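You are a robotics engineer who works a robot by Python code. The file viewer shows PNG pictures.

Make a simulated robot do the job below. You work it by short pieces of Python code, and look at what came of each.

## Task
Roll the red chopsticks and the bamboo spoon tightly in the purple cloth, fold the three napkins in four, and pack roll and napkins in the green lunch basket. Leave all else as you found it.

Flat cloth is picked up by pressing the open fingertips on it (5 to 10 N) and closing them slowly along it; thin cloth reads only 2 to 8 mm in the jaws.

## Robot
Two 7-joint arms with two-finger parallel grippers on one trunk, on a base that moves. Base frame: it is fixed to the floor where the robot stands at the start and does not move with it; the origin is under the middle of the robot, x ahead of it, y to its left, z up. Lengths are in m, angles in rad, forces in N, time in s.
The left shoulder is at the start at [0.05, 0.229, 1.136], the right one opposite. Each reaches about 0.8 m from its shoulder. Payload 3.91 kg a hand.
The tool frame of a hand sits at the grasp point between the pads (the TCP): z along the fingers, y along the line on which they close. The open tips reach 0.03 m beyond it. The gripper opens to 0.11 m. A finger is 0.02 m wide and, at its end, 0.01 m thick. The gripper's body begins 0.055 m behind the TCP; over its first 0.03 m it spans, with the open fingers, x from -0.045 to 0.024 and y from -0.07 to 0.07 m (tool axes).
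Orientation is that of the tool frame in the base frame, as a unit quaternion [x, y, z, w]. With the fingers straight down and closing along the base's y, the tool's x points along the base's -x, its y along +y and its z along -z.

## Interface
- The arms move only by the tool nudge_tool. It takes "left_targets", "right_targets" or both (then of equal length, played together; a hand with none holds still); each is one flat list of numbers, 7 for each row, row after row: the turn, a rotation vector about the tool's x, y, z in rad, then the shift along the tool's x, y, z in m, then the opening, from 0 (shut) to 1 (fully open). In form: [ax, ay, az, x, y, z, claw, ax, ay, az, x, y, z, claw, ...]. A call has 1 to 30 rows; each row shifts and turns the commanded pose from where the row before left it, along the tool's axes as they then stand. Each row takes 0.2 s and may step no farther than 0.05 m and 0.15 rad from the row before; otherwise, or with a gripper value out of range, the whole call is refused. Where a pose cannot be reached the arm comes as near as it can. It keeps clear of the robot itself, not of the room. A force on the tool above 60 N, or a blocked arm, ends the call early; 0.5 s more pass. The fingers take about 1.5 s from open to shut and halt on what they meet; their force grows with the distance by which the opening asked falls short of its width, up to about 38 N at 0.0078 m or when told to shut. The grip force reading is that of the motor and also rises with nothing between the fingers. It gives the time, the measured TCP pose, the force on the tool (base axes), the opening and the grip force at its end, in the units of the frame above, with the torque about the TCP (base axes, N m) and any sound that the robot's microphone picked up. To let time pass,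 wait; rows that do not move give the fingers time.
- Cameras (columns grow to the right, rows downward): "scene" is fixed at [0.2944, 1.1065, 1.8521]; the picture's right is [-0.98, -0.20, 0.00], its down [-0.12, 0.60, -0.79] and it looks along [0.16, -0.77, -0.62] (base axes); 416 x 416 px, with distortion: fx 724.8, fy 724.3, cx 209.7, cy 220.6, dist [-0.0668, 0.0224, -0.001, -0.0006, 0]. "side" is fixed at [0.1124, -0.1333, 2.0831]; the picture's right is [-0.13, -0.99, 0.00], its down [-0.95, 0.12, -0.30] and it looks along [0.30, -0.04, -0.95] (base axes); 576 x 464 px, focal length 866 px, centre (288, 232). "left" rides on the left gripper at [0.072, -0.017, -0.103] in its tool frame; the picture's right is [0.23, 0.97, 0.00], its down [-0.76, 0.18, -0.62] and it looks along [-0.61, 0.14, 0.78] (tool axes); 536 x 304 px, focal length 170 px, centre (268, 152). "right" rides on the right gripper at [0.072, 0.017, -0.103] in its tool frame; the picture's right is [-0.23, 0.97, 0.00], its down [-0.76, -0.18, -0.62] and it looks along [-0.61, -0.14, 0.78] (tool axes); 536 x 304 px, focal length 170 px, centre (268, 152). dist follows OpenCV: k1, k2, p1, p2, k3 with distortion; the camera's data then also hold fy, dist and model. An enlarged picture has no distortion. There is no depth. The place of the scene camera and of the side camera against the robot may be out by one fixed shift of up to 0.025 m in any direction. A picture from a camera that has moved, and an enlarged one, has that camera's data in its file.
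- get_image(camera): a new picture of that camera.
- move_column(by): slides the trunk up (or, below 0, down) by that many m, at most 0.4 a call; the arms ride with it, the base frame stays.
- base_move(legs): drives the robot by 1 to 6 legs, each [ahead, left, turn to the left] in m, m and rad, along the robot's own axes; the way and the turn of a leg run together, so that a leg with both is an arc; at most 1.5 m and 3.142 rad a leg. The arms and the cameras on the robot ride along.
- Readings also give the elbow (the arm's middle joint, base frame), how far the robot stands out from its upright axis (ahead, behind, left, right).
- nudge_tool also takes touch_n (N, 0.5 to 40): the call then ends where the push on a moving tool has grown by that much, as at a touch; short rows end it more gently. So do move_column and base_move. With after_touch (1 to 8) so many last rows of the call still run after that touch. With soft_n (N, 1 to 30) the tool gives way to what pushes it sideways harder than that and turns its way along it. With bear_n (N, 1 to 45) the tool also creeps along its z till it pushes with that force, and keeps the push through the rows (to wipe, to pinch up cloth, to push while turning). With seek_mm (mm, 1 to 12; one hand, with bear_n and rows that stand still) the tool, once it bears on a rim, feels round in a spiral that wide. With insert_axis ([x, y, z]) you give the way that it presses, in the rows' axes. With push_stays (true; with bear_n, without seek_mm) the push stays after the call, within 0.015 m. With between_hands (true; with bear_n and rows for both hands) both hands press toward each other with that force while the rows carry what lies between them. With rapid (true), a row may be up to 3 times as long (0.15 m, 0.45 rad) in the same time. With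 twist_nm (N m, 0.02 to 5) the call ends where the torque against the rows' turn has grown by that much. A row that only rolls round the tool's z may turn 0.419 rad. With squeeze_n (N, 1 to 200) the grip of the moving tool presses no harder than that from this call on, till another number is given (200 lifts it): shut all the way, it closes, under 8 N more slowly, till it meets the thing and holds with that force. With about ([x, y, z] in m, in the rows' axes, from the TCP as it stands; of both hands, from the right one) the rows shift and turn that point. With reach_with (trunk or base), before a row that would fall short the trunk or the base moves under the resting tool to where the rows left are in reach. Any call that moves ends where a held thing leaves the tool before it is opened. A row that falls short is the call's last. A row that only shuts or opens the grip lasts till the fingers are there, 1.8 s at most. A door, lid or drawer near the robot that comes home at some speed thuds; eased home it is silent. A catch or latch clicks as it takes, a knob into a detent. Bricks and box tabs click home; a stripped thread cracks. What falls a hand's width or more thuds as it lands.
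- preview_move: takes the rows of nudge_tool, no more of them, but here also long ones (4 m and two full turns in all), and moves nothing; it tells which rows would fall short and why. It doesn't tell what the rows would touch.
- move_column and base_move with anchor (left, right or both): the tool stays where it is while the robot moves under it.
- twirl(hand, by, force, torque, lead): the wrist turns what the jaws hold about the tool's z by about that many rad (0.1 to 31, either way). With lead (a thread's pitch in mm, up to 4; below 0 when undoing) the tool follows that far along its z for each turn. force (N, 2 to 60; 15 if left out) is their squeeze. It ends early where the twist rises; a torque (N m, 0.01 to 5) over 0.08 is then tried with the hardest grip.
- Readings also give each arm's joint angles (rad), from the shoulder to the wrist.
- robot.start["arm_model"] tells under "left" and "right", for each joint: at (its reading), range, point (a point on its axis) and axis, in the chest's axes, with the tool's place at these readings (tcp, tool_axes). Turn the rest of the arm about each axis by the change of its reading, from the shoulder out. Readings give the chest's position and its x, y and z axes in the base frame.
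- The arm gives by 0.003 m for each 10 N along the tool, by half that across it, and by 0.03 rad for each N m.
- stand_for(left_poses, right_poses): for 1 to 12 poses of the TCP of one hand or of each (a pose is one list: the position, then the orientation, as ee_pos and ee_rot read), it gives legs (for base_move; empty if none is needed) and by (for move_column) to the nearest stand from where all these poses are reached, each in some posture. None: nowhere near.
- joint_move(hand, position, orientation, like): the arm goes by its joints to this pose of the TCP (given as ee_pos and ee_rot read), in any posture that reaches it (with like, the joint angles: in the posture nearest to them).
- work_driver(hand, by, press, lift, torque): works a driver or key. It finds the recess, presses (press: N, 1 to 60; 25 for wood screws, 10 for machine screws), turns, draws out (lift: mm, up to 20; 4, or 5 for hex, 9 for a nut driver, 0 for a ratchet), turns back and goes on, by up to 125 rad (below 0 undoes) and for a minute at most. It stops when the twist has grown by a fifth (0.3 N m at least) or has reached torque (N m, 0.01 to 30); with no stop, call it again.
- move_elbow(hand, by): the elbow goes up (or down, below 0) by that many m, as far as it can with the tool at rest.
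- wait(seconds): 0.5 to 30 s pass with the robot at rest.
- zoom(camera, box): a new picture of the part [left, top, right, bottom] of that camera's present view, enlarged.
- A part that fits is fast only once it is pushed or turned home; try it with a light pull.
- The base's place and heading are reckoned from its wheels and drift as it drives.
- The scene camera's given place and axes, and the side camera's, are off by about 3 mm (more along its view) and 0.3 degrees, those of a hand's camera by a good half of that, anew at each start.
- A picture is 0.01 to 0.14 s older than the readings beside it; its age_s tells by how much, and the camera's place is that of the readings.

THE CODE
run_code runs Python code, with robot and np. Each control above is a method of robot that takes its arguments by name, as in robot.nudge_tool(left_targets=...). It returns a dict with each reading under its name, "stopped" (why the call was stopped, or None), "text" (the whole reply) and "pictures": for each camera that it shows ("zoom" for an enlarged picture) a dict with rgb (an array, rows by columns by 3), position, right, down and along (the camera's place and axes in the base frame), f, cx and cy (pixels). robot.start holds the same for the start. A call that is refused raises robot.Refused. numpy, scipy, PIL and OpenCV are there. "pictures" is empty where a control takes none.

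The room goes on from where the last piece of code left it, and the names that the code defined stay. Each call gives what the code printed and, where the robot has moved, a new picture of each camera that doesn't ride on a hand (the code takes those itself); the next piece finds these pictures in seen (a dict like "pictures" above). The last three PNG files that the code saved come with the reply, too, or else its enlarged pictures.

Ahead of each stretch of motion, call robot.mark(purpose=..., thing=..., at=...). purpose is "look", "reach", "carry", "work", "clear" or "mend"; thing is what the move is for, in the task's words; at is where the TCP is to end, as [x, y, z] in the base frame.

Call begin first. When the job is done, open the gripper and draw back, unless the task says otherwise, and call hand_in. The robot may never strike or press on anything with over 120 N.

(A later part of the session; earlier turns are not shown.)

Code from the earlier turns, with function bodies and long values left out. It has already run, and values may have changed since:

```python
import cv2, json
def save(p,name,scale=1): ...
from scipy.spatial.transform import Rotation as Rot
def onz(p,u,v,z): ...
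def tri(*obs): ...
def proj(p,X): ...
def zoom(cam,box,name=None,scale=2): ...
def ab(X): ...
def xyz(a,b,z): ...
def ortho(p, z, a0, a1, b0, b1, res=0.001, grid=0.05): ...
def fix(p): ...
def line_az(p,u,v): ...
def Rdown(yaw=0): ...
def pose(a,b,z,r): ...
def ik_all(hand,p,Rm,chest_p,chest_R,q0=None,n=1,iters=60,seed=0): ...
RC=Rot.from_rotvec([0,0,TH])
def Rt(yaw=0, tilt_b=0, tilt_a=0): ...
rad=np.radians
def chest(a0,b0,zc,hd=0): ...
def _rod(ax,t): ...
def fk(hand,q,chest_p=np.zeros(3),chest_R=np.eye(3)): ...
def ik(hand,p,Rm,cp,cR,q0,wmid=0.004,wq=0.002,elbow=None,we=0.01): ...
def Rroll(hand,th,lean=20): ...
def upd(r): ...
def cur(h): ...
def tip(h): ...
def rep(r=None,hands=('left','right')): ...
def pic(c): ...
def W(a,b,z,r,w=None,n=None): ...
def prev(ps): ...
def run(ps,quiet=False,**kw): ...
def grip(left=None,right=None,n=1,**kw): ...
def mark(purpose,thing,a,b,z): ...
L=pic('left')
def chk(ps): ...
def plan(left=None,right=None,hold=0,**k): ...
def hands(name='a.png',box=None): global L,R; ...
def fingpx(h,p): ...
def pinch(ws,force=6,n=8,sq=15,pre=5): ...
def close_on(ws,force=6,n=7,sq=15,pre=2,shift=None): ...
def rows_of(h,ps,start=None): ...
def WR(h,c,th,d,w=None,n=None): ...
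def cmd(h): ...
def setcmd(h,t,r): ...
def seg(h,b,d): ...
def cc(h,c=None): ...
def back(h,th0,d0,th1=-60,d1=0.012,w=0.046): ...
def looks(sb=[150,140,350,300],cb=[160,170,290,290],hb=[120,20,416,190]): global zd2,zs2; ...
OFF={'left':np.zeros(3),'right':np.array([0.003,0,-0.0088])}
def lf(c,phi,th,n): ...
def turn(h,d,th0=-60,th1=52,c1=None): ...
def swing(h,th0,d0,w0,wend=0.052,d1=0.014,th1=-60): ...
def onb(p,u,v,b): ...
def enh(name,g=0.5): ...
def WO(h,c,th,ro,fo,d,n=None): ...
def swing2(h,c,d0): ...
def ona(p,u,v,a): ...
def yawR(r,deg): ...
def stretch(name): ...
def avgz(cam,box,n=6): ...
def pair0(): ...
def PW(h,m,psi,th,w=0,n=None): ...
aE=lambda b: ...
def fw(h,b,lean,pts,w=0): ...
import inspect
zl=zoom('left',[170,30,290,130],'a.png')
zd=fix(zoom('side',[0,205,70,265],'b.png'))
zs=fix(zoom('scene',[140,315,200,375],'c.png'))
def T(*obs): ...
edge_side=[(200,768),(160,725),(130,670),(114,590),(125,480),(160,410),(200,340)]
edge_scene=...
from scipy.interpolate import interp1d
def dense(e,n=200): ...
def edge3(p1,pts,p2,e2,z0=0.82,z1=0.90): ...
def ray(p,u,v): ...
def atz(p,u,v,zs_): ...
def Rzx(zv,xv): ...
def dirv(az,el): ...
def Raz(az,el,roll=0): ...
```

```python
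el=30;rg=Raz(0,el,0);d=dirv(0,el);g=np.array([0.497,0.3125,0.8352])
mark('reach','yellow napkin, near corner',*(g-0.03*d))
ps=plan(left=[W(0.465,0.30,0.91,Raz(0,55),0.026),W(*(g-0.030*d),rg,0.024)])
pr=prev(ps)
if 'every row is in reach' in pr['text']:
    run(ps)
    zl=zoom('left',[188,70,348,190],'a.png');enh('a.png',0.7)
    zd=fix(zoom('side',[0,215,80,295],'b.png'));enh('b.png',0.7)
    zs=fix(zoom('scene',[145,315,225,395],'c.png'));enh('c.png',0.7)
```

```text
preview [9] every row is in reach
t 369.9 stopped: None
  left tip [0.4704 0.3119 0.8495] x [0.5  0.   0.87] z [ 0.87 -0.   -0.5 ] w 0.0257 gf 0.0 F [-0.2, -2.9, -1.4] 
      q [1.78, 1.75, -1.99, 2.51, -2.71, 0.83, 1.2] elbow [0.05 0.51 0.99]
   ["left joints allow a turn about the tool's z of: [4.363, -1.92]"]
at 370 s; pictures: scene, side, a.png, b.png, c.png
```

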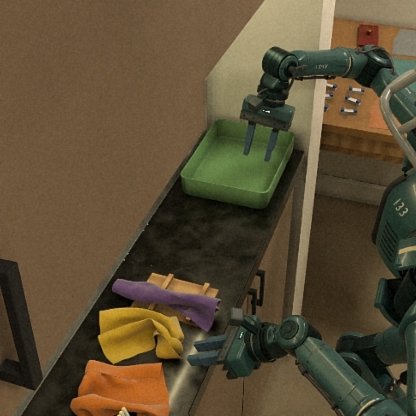

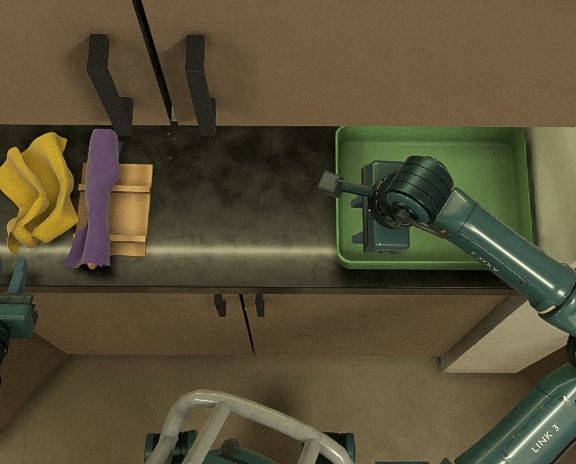

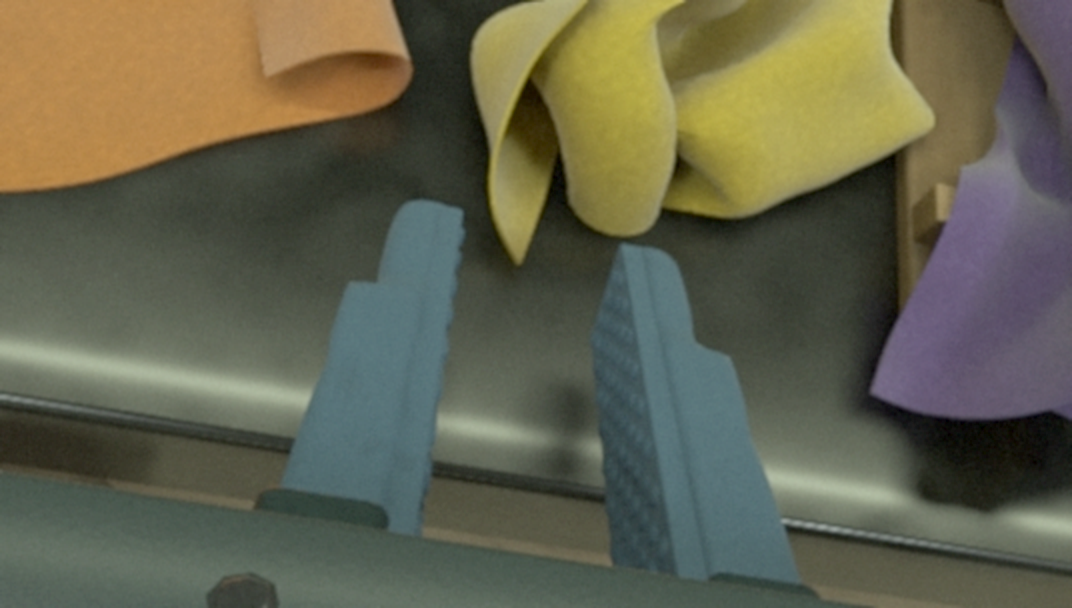

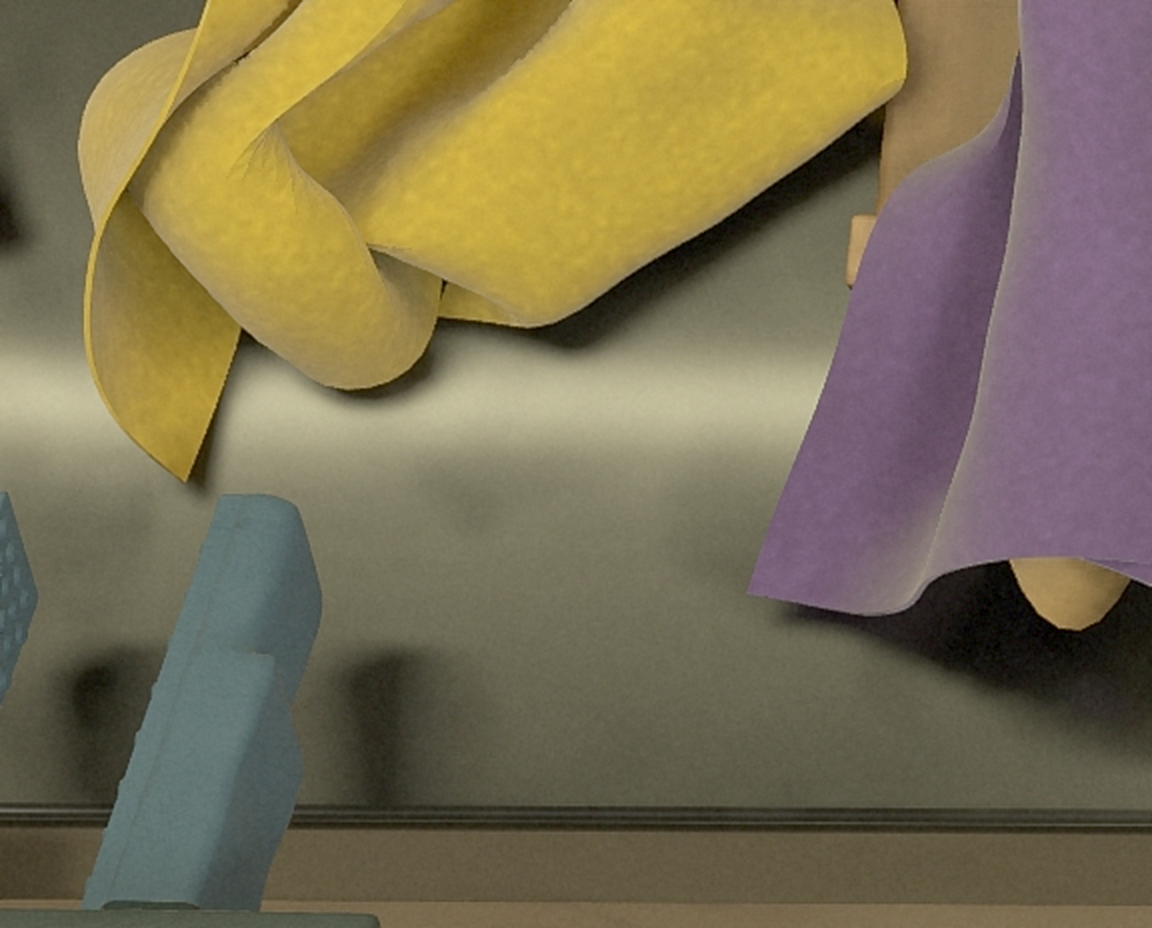

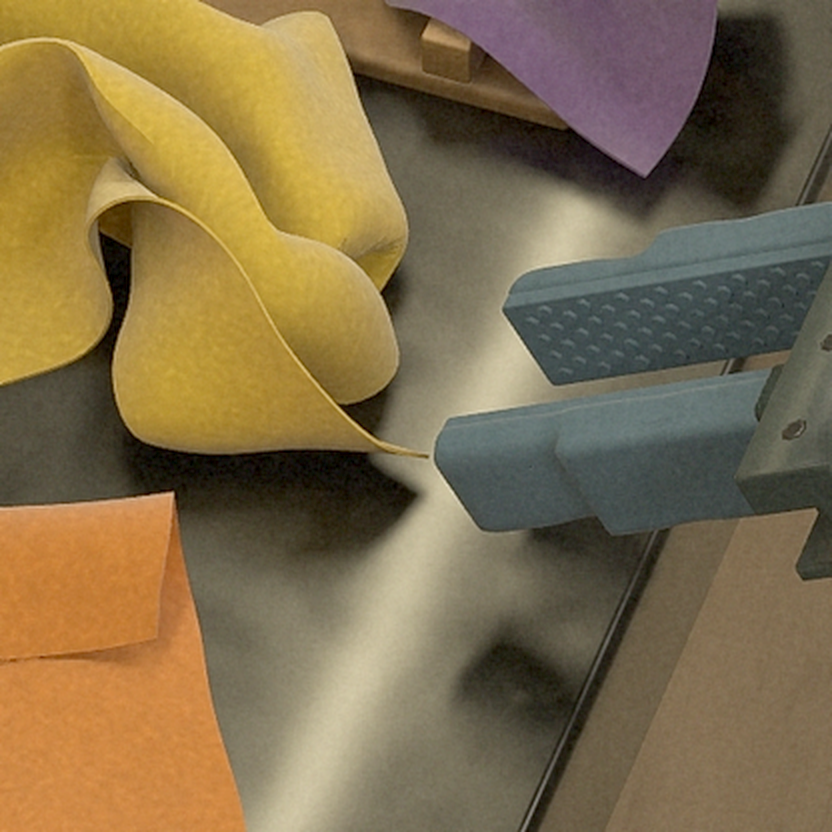

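```python
print('corner',T((zd,186,482),(zs,429,457)),T((zl,518,266),(zs,429,457)))
print('right finger top inner',T((zd,222,493),(zs,505,300)),T((zl,622,243),(zs,505,300)))
print('left finger top inner',T((zd,5,492),(zs,447,418)),T((zl,462,210),(zs,447,418)))
p,r=cur('left');M=r.as_matrix()
for s in(1,-1):print(np.round(ab(p+M@[0.01,s*0.0128,0.03]),4),np.round(ab(p+M@[-0.01,s*0.0128,0.03]),4))
print(onb(zs,553/2,385/2,0.300))
print('lump',T((zl,610,235),(zd,345,388)), atz(zd,260,345,[0.83,0.84]),atz(zl,570,200,[0.83,0.84]))
```

```text
corner [0.4813 0.3081 0.8288] [0.4786 0.3142 0.8368]
right finger top inner [0.4715 0.2936 0.8587] [0.4677 0.3017 0.868 ]
left finger top inner [0.4721 0.3218 0.8572] [0.4698 0.3272 0.864 ]
[0.4753 0.2991 0.8582] [0.4654 0.2991 0.8409]
[0.4754 0.3247 0.8581] [0.4654 0.3247 0.8408]
[0.45950413 0.3        0.84674926]
lump [0.4985 0.292  0.8227] [array([0.5004, 0.2999, 0.83  ]), array([0.4974, 0.2967, 0.84  ])] [array([0.5021, 0.3041, 0.83  ]), array([0.4947, 0.3058, 0.84  ])]
at 370 s; pictures: none, as the robot has not moved
```

```python
g=np.array([0.502,0.316,0.8355])
mark('reach','yellow napkin, near corner',*(g-0.03*d))
ps=plan(left=[W(*(g+[-0.016,0,0.005]),rg,0.024,n=2),W(*g,rg,0.023,n=3)],ease=False)
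r=run(ps,touch_n=5)
grip(left=0,squeeze_n=25)
zl=zoom('left',[188,70,348,190],'a.png');enh('a.png',0.7)
zd=fix(zoom('side',[0,205,80,285],'b.png'));enh('b.png',0.7)
zs=fix(zoom('scene',[145,315,225,395],'c.png'));enh('c.png',0.7)
```

```text
t 371.7 stopped: None
  left tip [0.5026 0.3157 0.8354] x [ 0.5  -0.    0.87] z [ 0.87 -0.   -0.5 ] w 0.0227 gf 0.0 F [-0.7, -2.5, -1.3] 
      q [1.76, 1.63, -2.02, 2.39, -2.77, 0.8, 1.28] elbow [0.09 0.51 1.  ]
   ["left joints allow a turn about the tool's z of: [4.189, -1.745]"]
t 372.6 stopped: None
  left tip [0.5025 0.3157 0.8352] x [ 0.5  -0.    0.87] z [ 0.87 -0.   -0.5 ] w 0.0018 gf 15.4 F [-0.6, -2.9, -1.3] 
      q [1.76, 1.63, -2.02, 2.39, -2.77, 0.8, 1.28] elbow [0.09 0.51 1.  ]
   ["left joints allow a turn about the tool's z of: [4.189, -1.745]"]
at 373 s; pictures: scene, side, a.png, b.png, c.png
```

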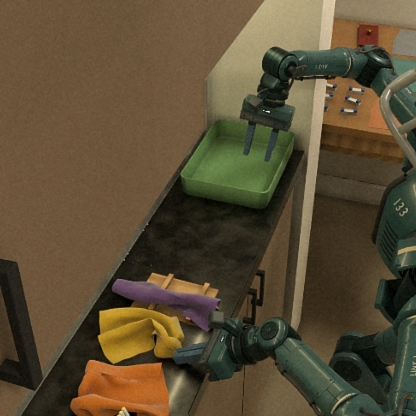

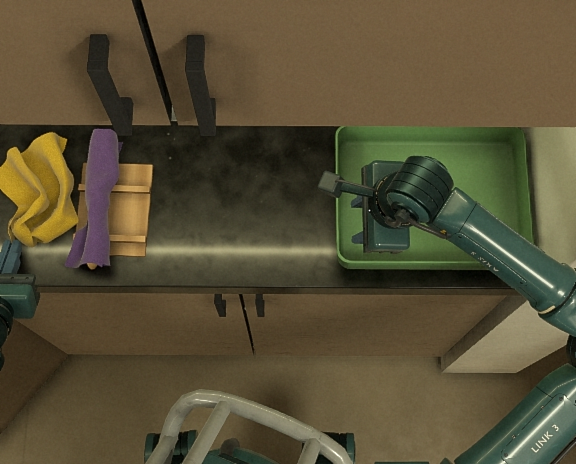

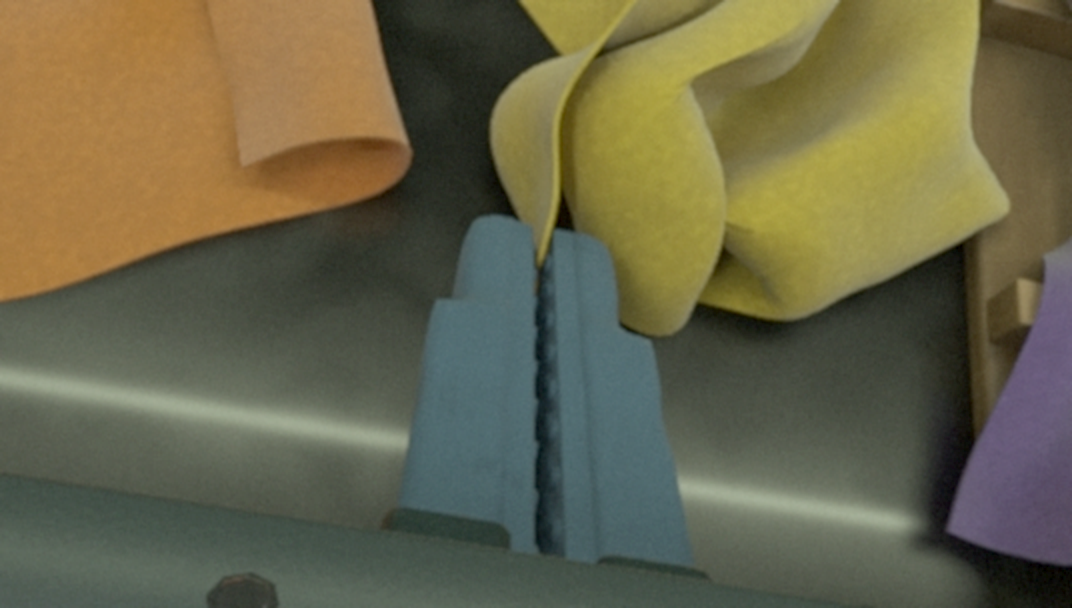

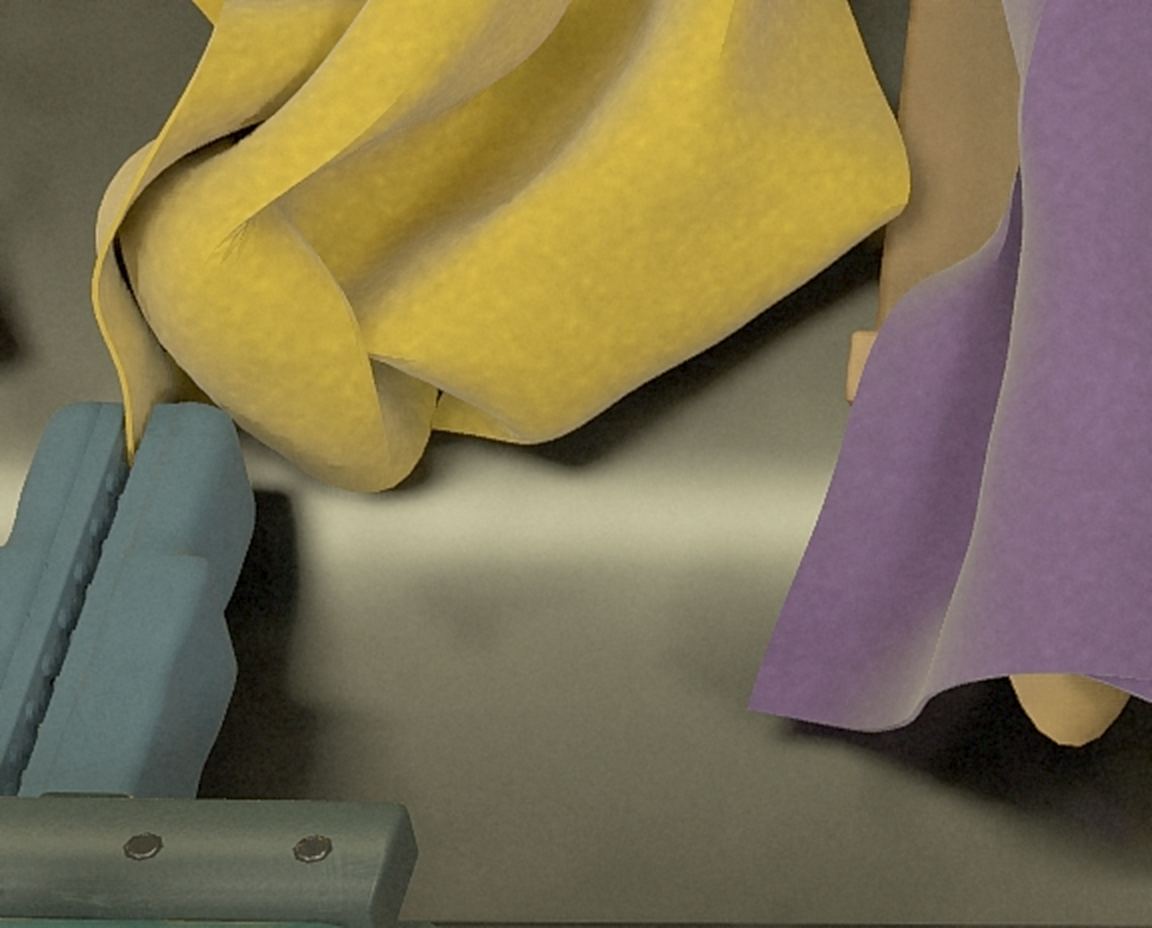

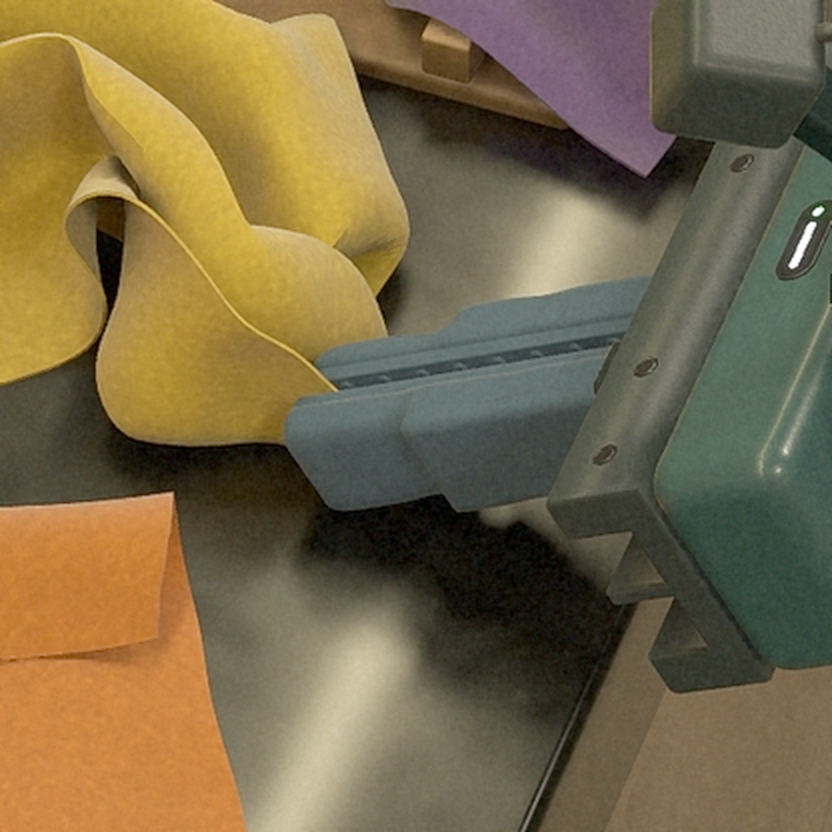

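```python
mark('carry','yellow napkin, to the free part of the counter',0.52,0.0,1.16)
ps=plan(left=[W(0.505,0.316,0.88,Raz(0,33),0),W(0.53,0.305,1.00,Raz(-10,42),0),W(0.545,0.29,1.16,Raz(-25,45),0)],dl=0.025)
pr=prev(ps)
if 'every row is in reach' in pr['text']:
    run(ps)
    hands()
    zs=fix(zoom('scene',[40,170,260,390],'c.png'))
    zd=fix(zoom('side',[0,100,200,300],'b.png'))
```

```text
preview [15] every row is in reach
t 376.0 stopped: None
  left tip [0.5458 0.2892 1.1603] x [ 0.64 -0.3   0.71] z [ 0.64 -0.3  -0.71] w 0.0018 gf 23.0 F [-0.5, -1.7, -1.4] 
      q [2.32, 1.08, -1.54, 1.52, -1.3, 1.48, 0.11] elbow [0.21 0.46 1.12]
   ["left joints allow a turn about the tool's z of: [3.142, -2.967]"]
at 377 s; pictures: scene, side, a.png, c.png, b.png
```

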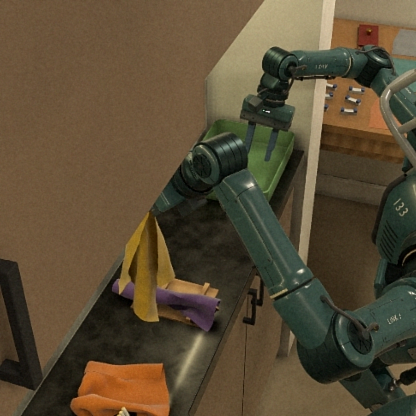

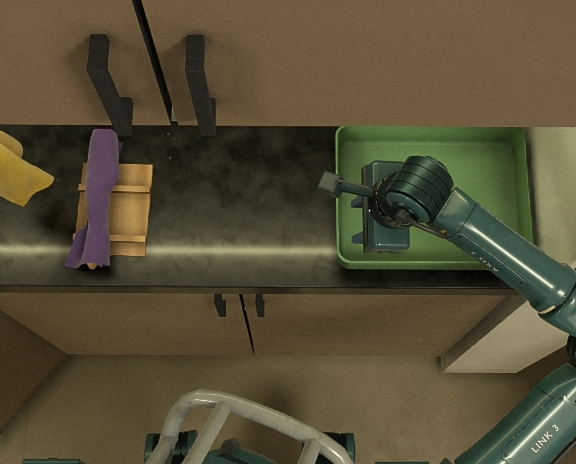

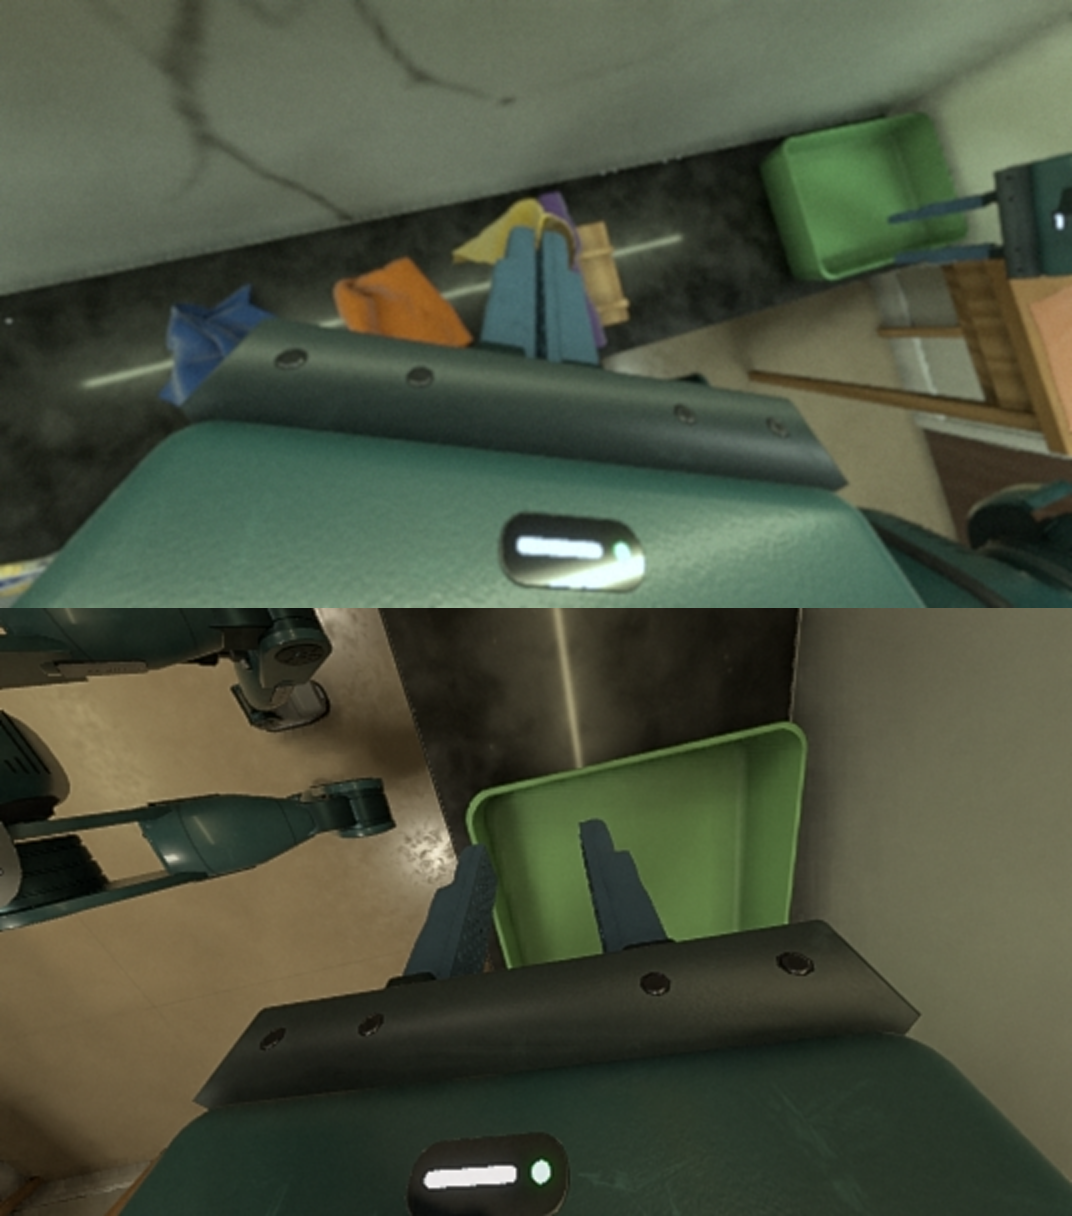

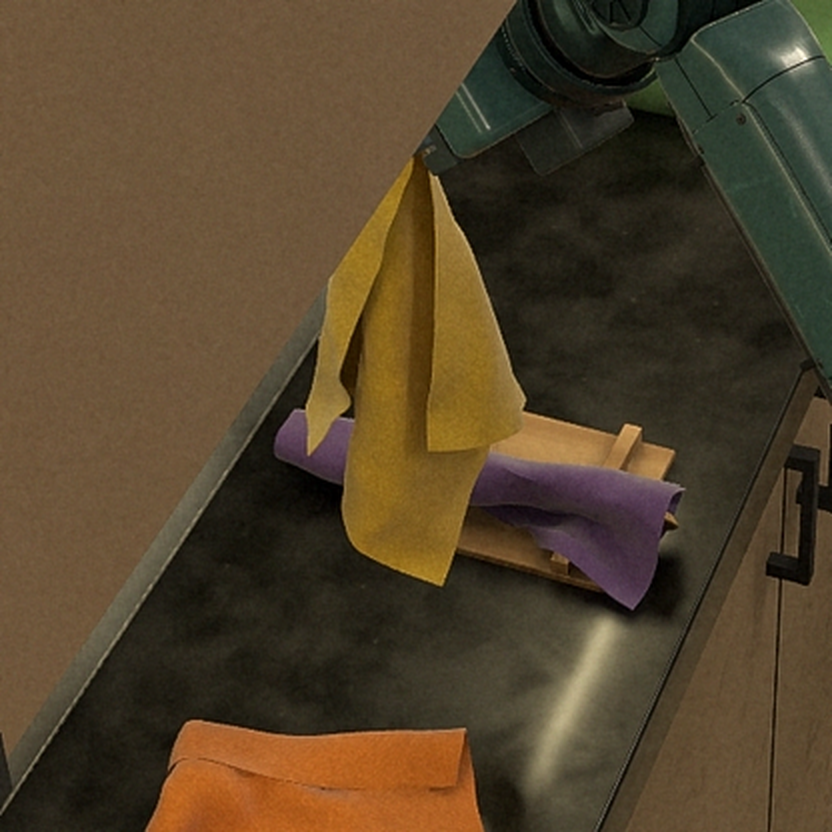

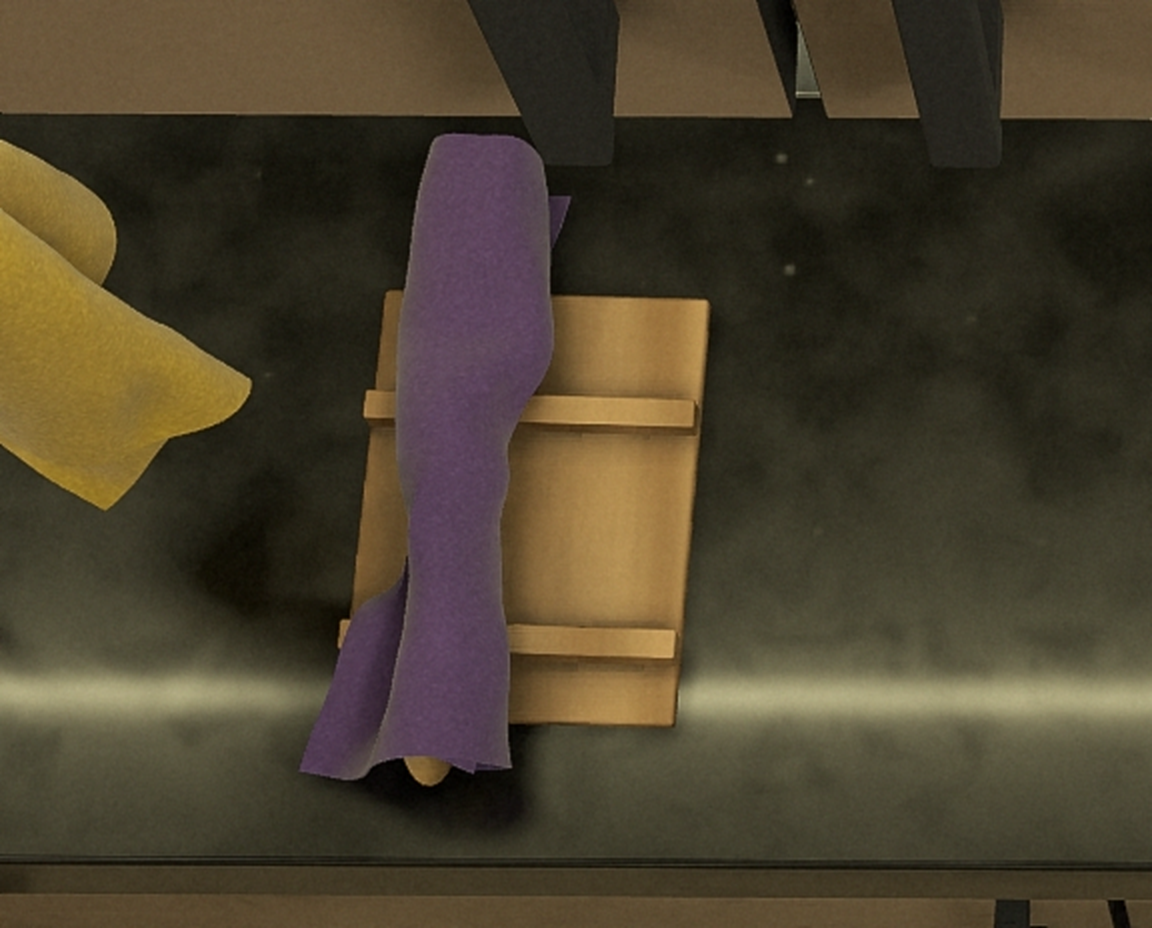

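```python
C3=T((zs,444,586),(zd,106,510));print('bottom',C3,np.linalg.norm(C3-tip('left')))
print('side lobe',T((zs,525,403),(zd,251,385)))
print('C2',T((zs,310,455),(L,455,262)))
for b in(0.30,0.33,0.36):print(onb(zs,428/2,450/2,b),onb(zs,310/2,455/2,b))
zl=zoom('left',[208,80,328,150],'a.png')
```

```text
bottom [0.5421 0.2892 0.8775] 0.2828490549021647
side lobe [0.5384 0.2224 0.9531]
C2 [0.5887 0.3292 0.9893]
[0.54293302 0.3        0.9802364 ] [0.60501987 0.3        0.9581974 ]
[0.52908961 0.33       1.01131257] [0.5889836  0.33       0.99005197]
[0.5152462  0.36       1.04238874] [0.57294732 0.36       1.02190654]
at 380 s; pictures: a.png
```

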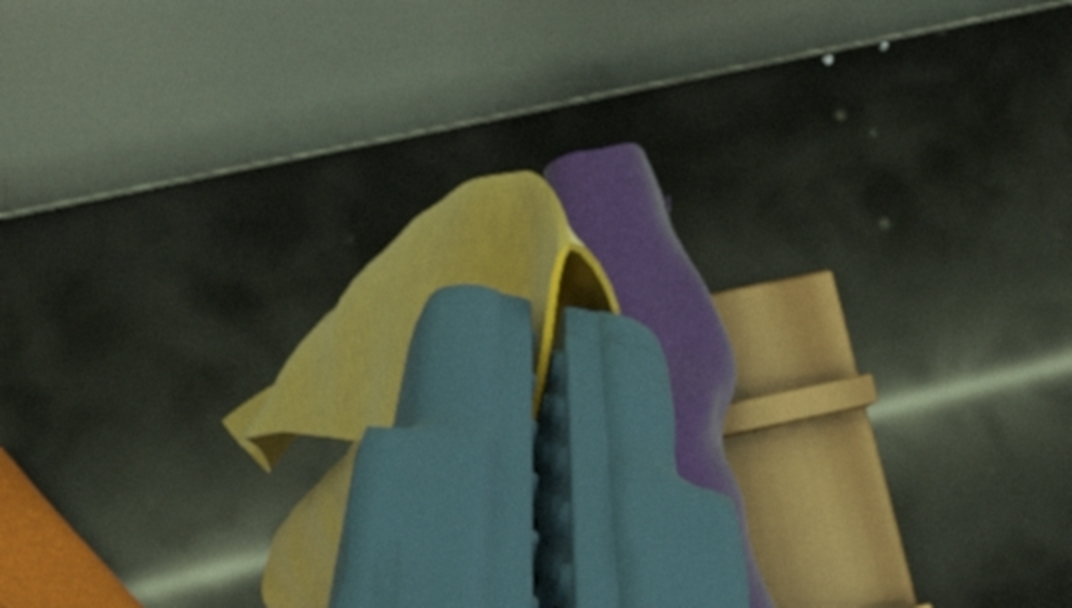

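```python
rl=Rroll('left',-15,15)
ps=plan(left=[W(0.535,0.22,1.185,Raz(-45,48),0),W(0.53,0.08,1.175,Raz(-62,55),0),W(0.53,0.02,1.125,rl,0)],dl=0.025)
pr=prev(ps)
if 'every row is in reach' in pr['text']:
    run(ps);upd(robot.wait(seconds=0.6))
    hands()
    zs=fix(zoom('scene',[120,110,300,290],'c.png'))
    zd=fix(zoom('side',[120,100,340,300],'b.png'))
```

```text
preview [15] every row is in reach
t 383.5 stopped: None
  left tip [0.531  0.0203 1.1257] x [-0.06 -0.96  0.26] z [ 0.25 -0.27 -0.93] w 0.0018 gf 23.3 F [-0.6, -0.4, -0.5] 
      q [2.23, 0.37, -1.5, 1.24, -1.12, 1.66, -0.61] elbow [0.32 0.29 1.19]
   ["left joints allow a turn about the tool's z of: [2.443, -4.014]"]
at 385 s; pictures: scene, side, a.png, c.png, b.png
```

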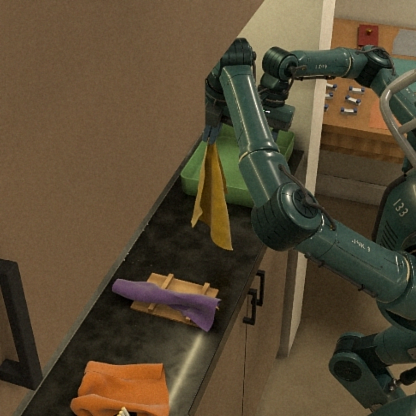

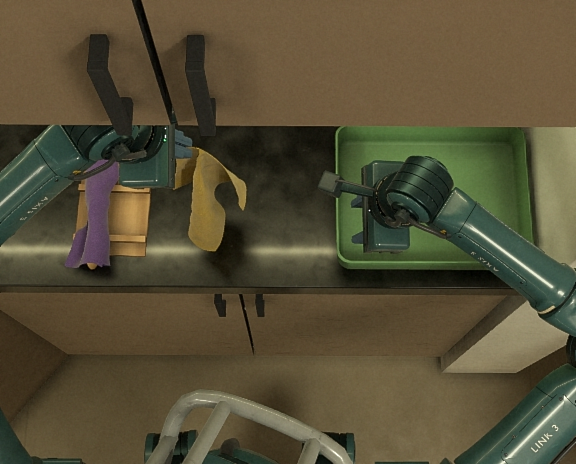

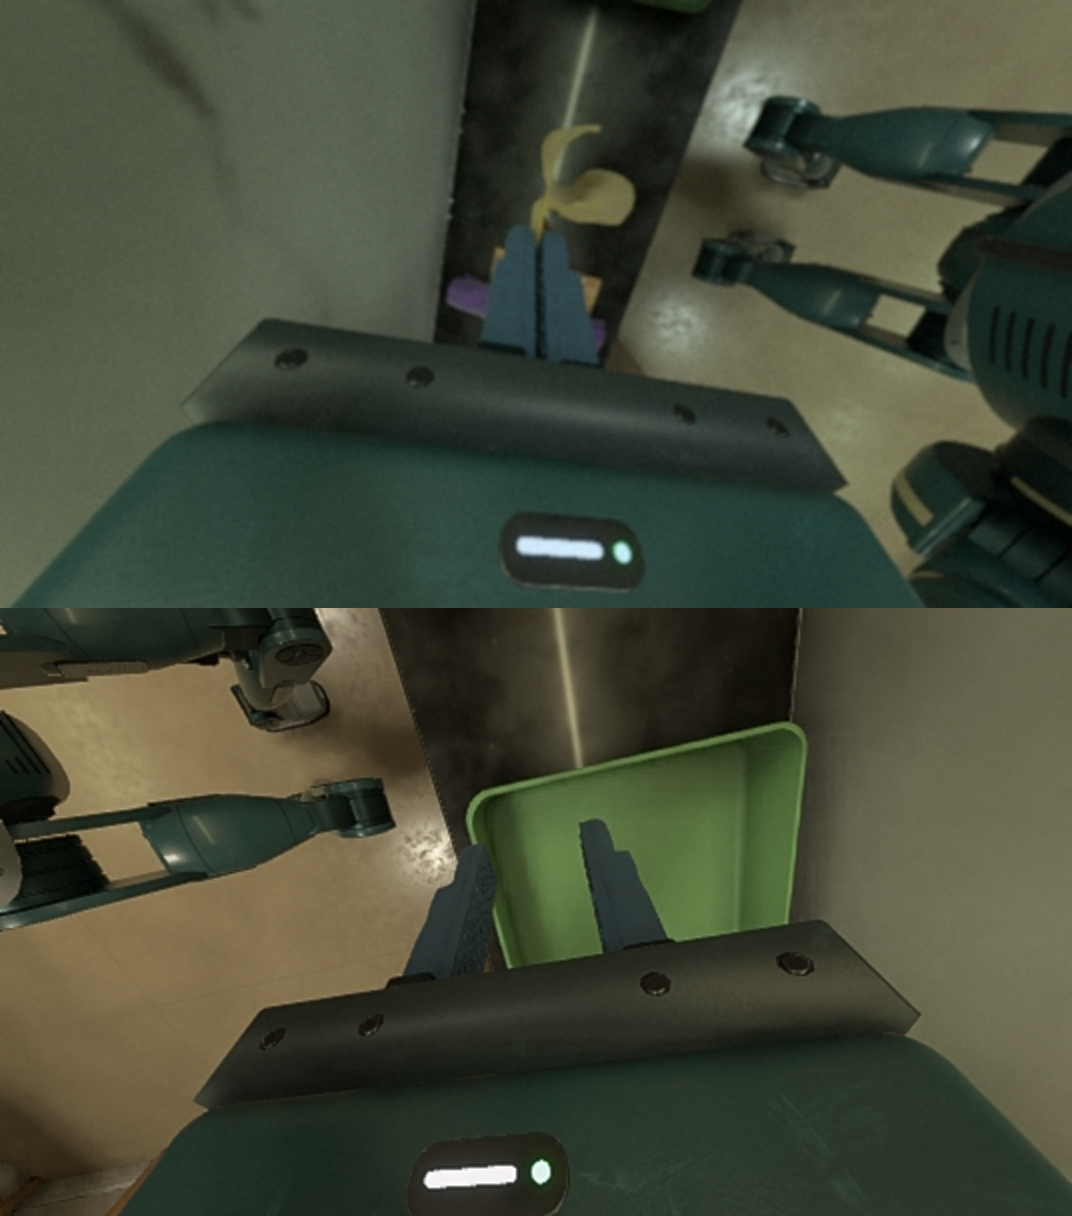

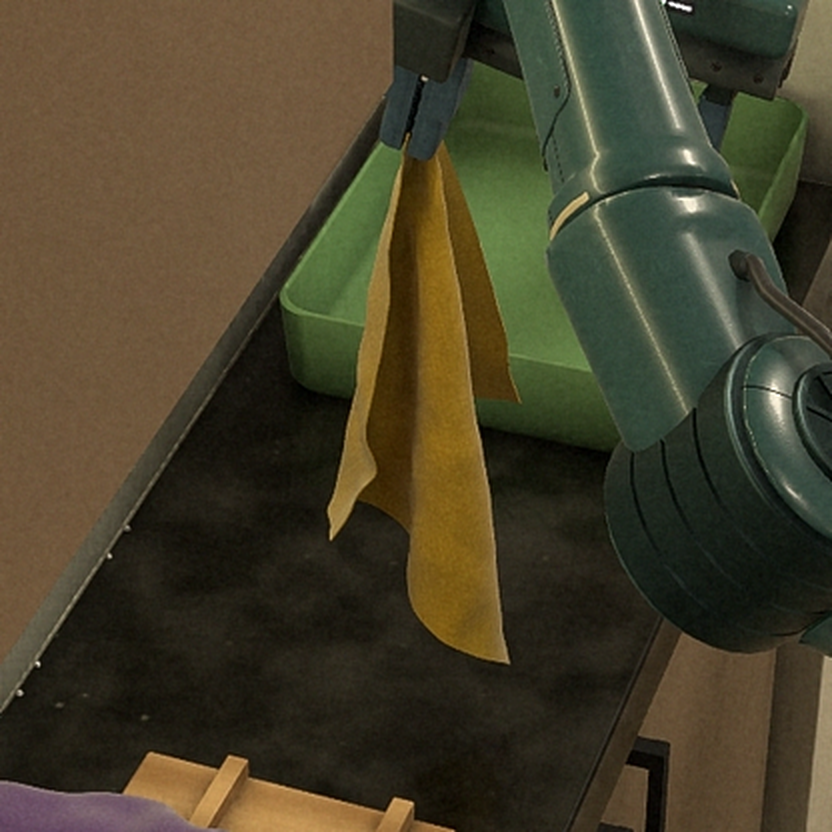

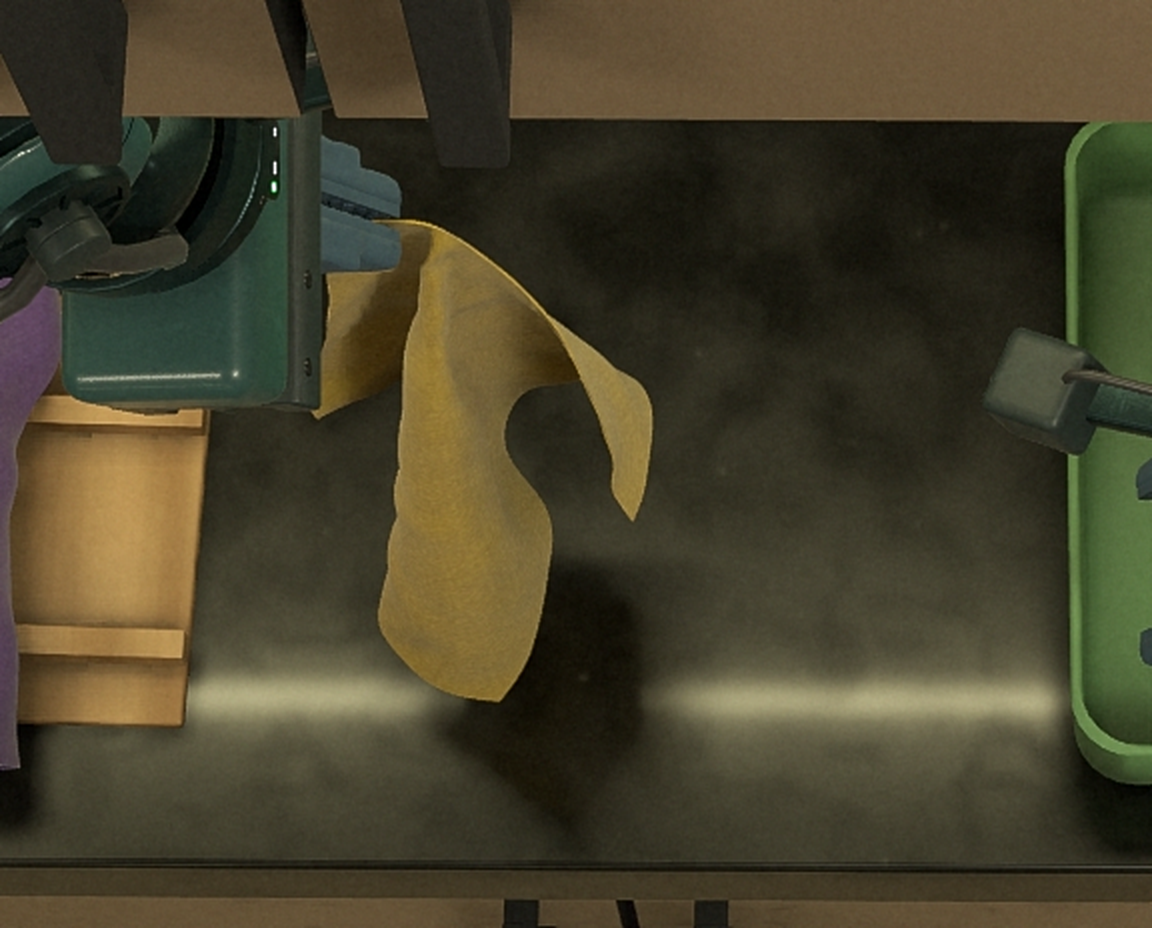

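```python
C2=T((zs,520,402),(zd,633,520));print('C2',C2,np.linalg.norm(C2-tip('left')),T((zs,520,402),(zd,633,520),(L,600,128)))
print('C3',T((zs,509,663),(zd,500,701)));print('C4',T((zs,331,541),(zd,318,418)))
e_lo=edge3(zd,[(642,480),(650,440),(652,410)],zs,[(520,402),(478,397),(440,392)],0.88,1.0)
e_up=edge3(zd,[(613,490),(610,455),(595,410),(575,360)],zs,[(520,402),(510,372),(506,330),(490,270),(465,200),(440,145)],0.9,1.12)
```

```text
C2 [ 0.505  -0.0405  0.9579] 0.18057436083960438 [ 0.5146 -0.0469  0.9507]
C3 [0.4879 0.0083 0.8418]
C4 [0.5544 0.0583 0.9341]
(642, 480) [ 0.5239 -0.0425  0.953 ] 0.1
(650, 440) [ 0.5375 -0.0446  0.9505] 0.1
(652, 410) [ 0.5468 -0.0451  0.9515] 6.6
(613, 490) [ 0.5064 -0.0364  0.9945] 0.2
(610, 455) [ 0.5109 -0.0365  1.012 ] 0.3
(595, 410) [ 0.5157 -0.0335  1.036 ] 0.2
(575, 360) [ 0.5216 -0.0293  1.0595] 0.2
at 385 s; pictures: none, as the robot has not moved
```

```python
zs=fix(zoom('scene',[190,160,270,240],'c.png'))
zd=fix(zoom('side',[200,150,290,230],'b.png'))
zl=zoom('left',[248,40,338,120],'a.png')
import io,contextlib
def okp(ps):
    r=robot.preview_move(**{h+'_targets':rows_of(h,v) for h,v in ps.items()});return r['text']
for az in(-10,10,25,40):
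    for el in(10,20):
        d=dirv(az,el);g=C2+OFF['right']+0.016*d+[0,0,0.008]
        ps=plan(right=[W(0.46,-0.13,0.97,Raz(az+20,45),0.035),W(*(g-0.04*d),Raz(az,el),0.035),W(*g,Raz(az,el),0.035)])
        print(az,el,len(ps['right']),okp(ps)[:170])
```

```text
-10 10 20 every row is in reach
-10 20 19 every row is in reach
10 10 18 every row is in reach
10 20 17 every row is in reach
25 10 16 right hand would fall short: row 12, 13 (row 12: joint 4 at its end (1 is at the shoulder); short by 0.008 m and 0.07 rad; another posture of the arm reaches the last pos
25 20 15 every row is in reach
40 10 15 every row is in reach
40 20 13 every row is in reach
at 386 s; pictures: scene, side, c.png, b.png, a.png
```

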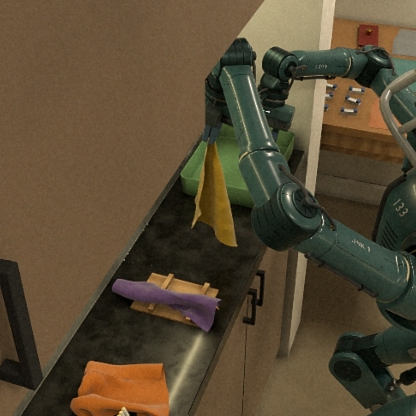

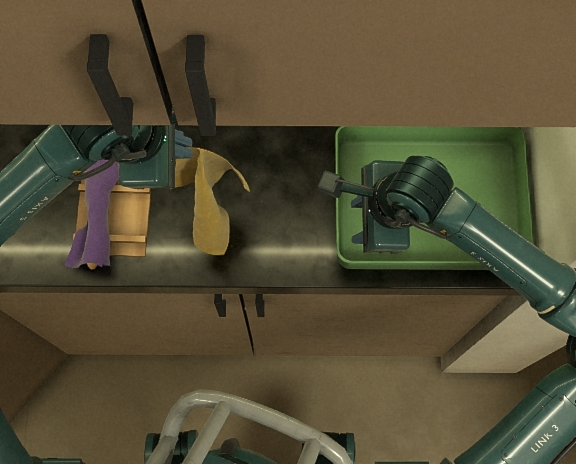

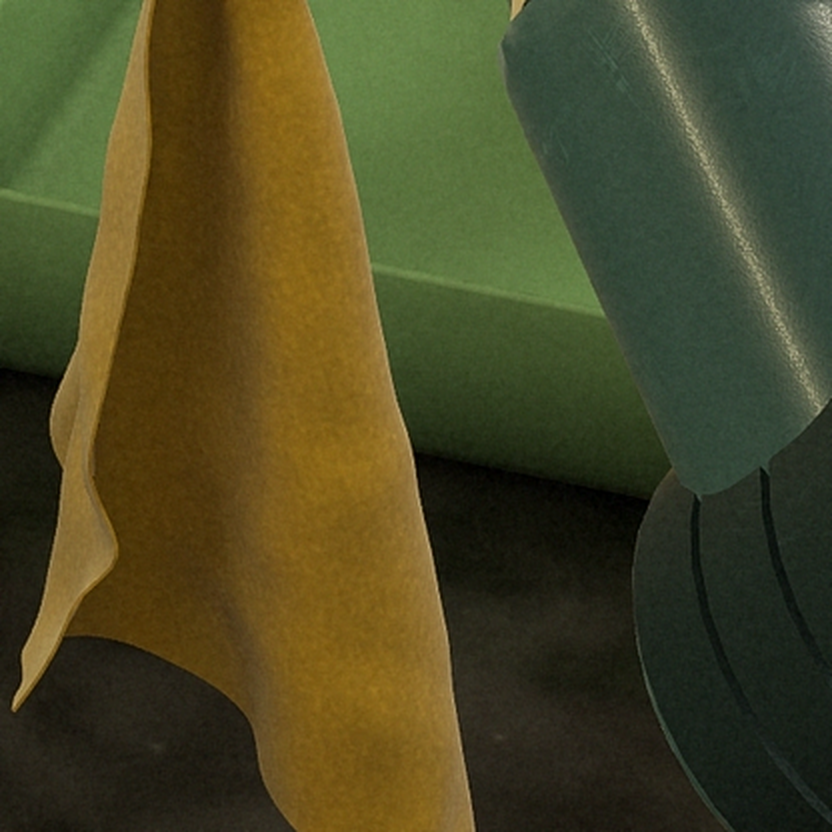

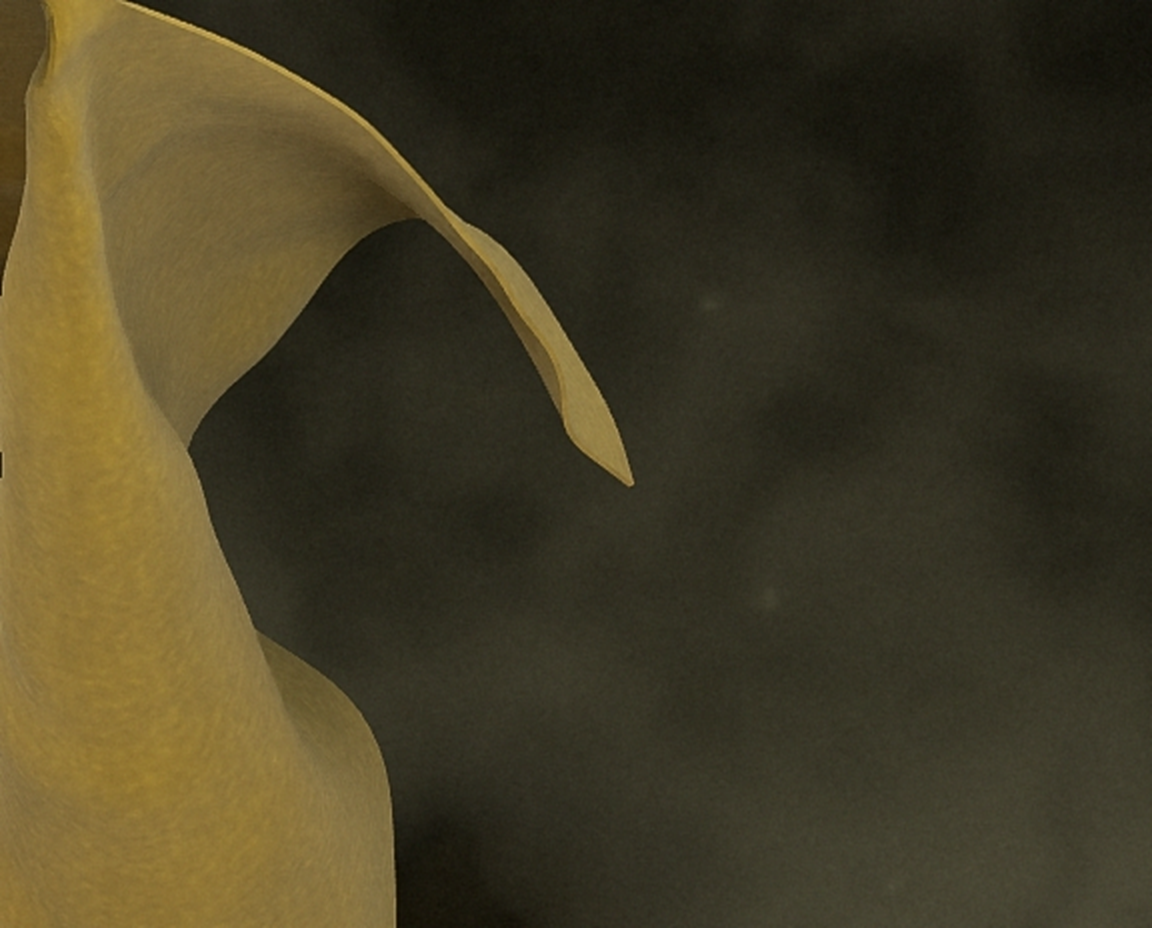

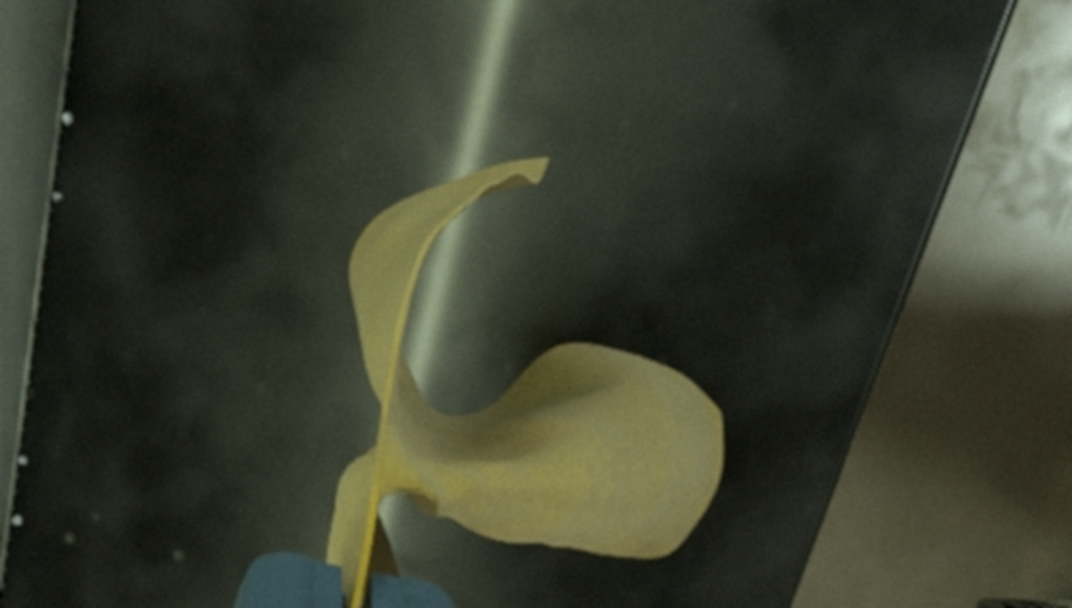

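```python
az,el=18,12;d=dirv(az,el);g=np.array([0.52,-0.048,0.93])+OFF['right']+[0,0,0.008]
mark('reach','yellow napkin, second corner',*(g-0.02*d))
ps=plan(left=[W(0.535,0.02,1.102,rl,0)],right=[W(0.45,-0.13,0.96,Raz(az+25,42),0.04),W(*(g-0.04*d),Raz(az,el),0.04)])
pr=prev(ps)
if 'every row is in reach' in pr['text']:
    run(ps);upd(robot.wait(seconds=0.8))
    hands(box=[150,20,386,190])
    zs=fix(zoom('scene',[180,150,280,250],'c.png'))
    zd=fix(zoom('side',[180,140,300,260],'b.png'))
```

```text
preview [15, 15] right hand would fall short: row 11, 12, 13, 14, 15 (row 11: joint 4 at its end (1 is at the shoulder); short by 0.009 m and 0.087 rad; another posture of the arm reaches the last pose; with reach_with the robot looks for a place from which the rows are in reach)
at 386 s; pictures: scene, side
```

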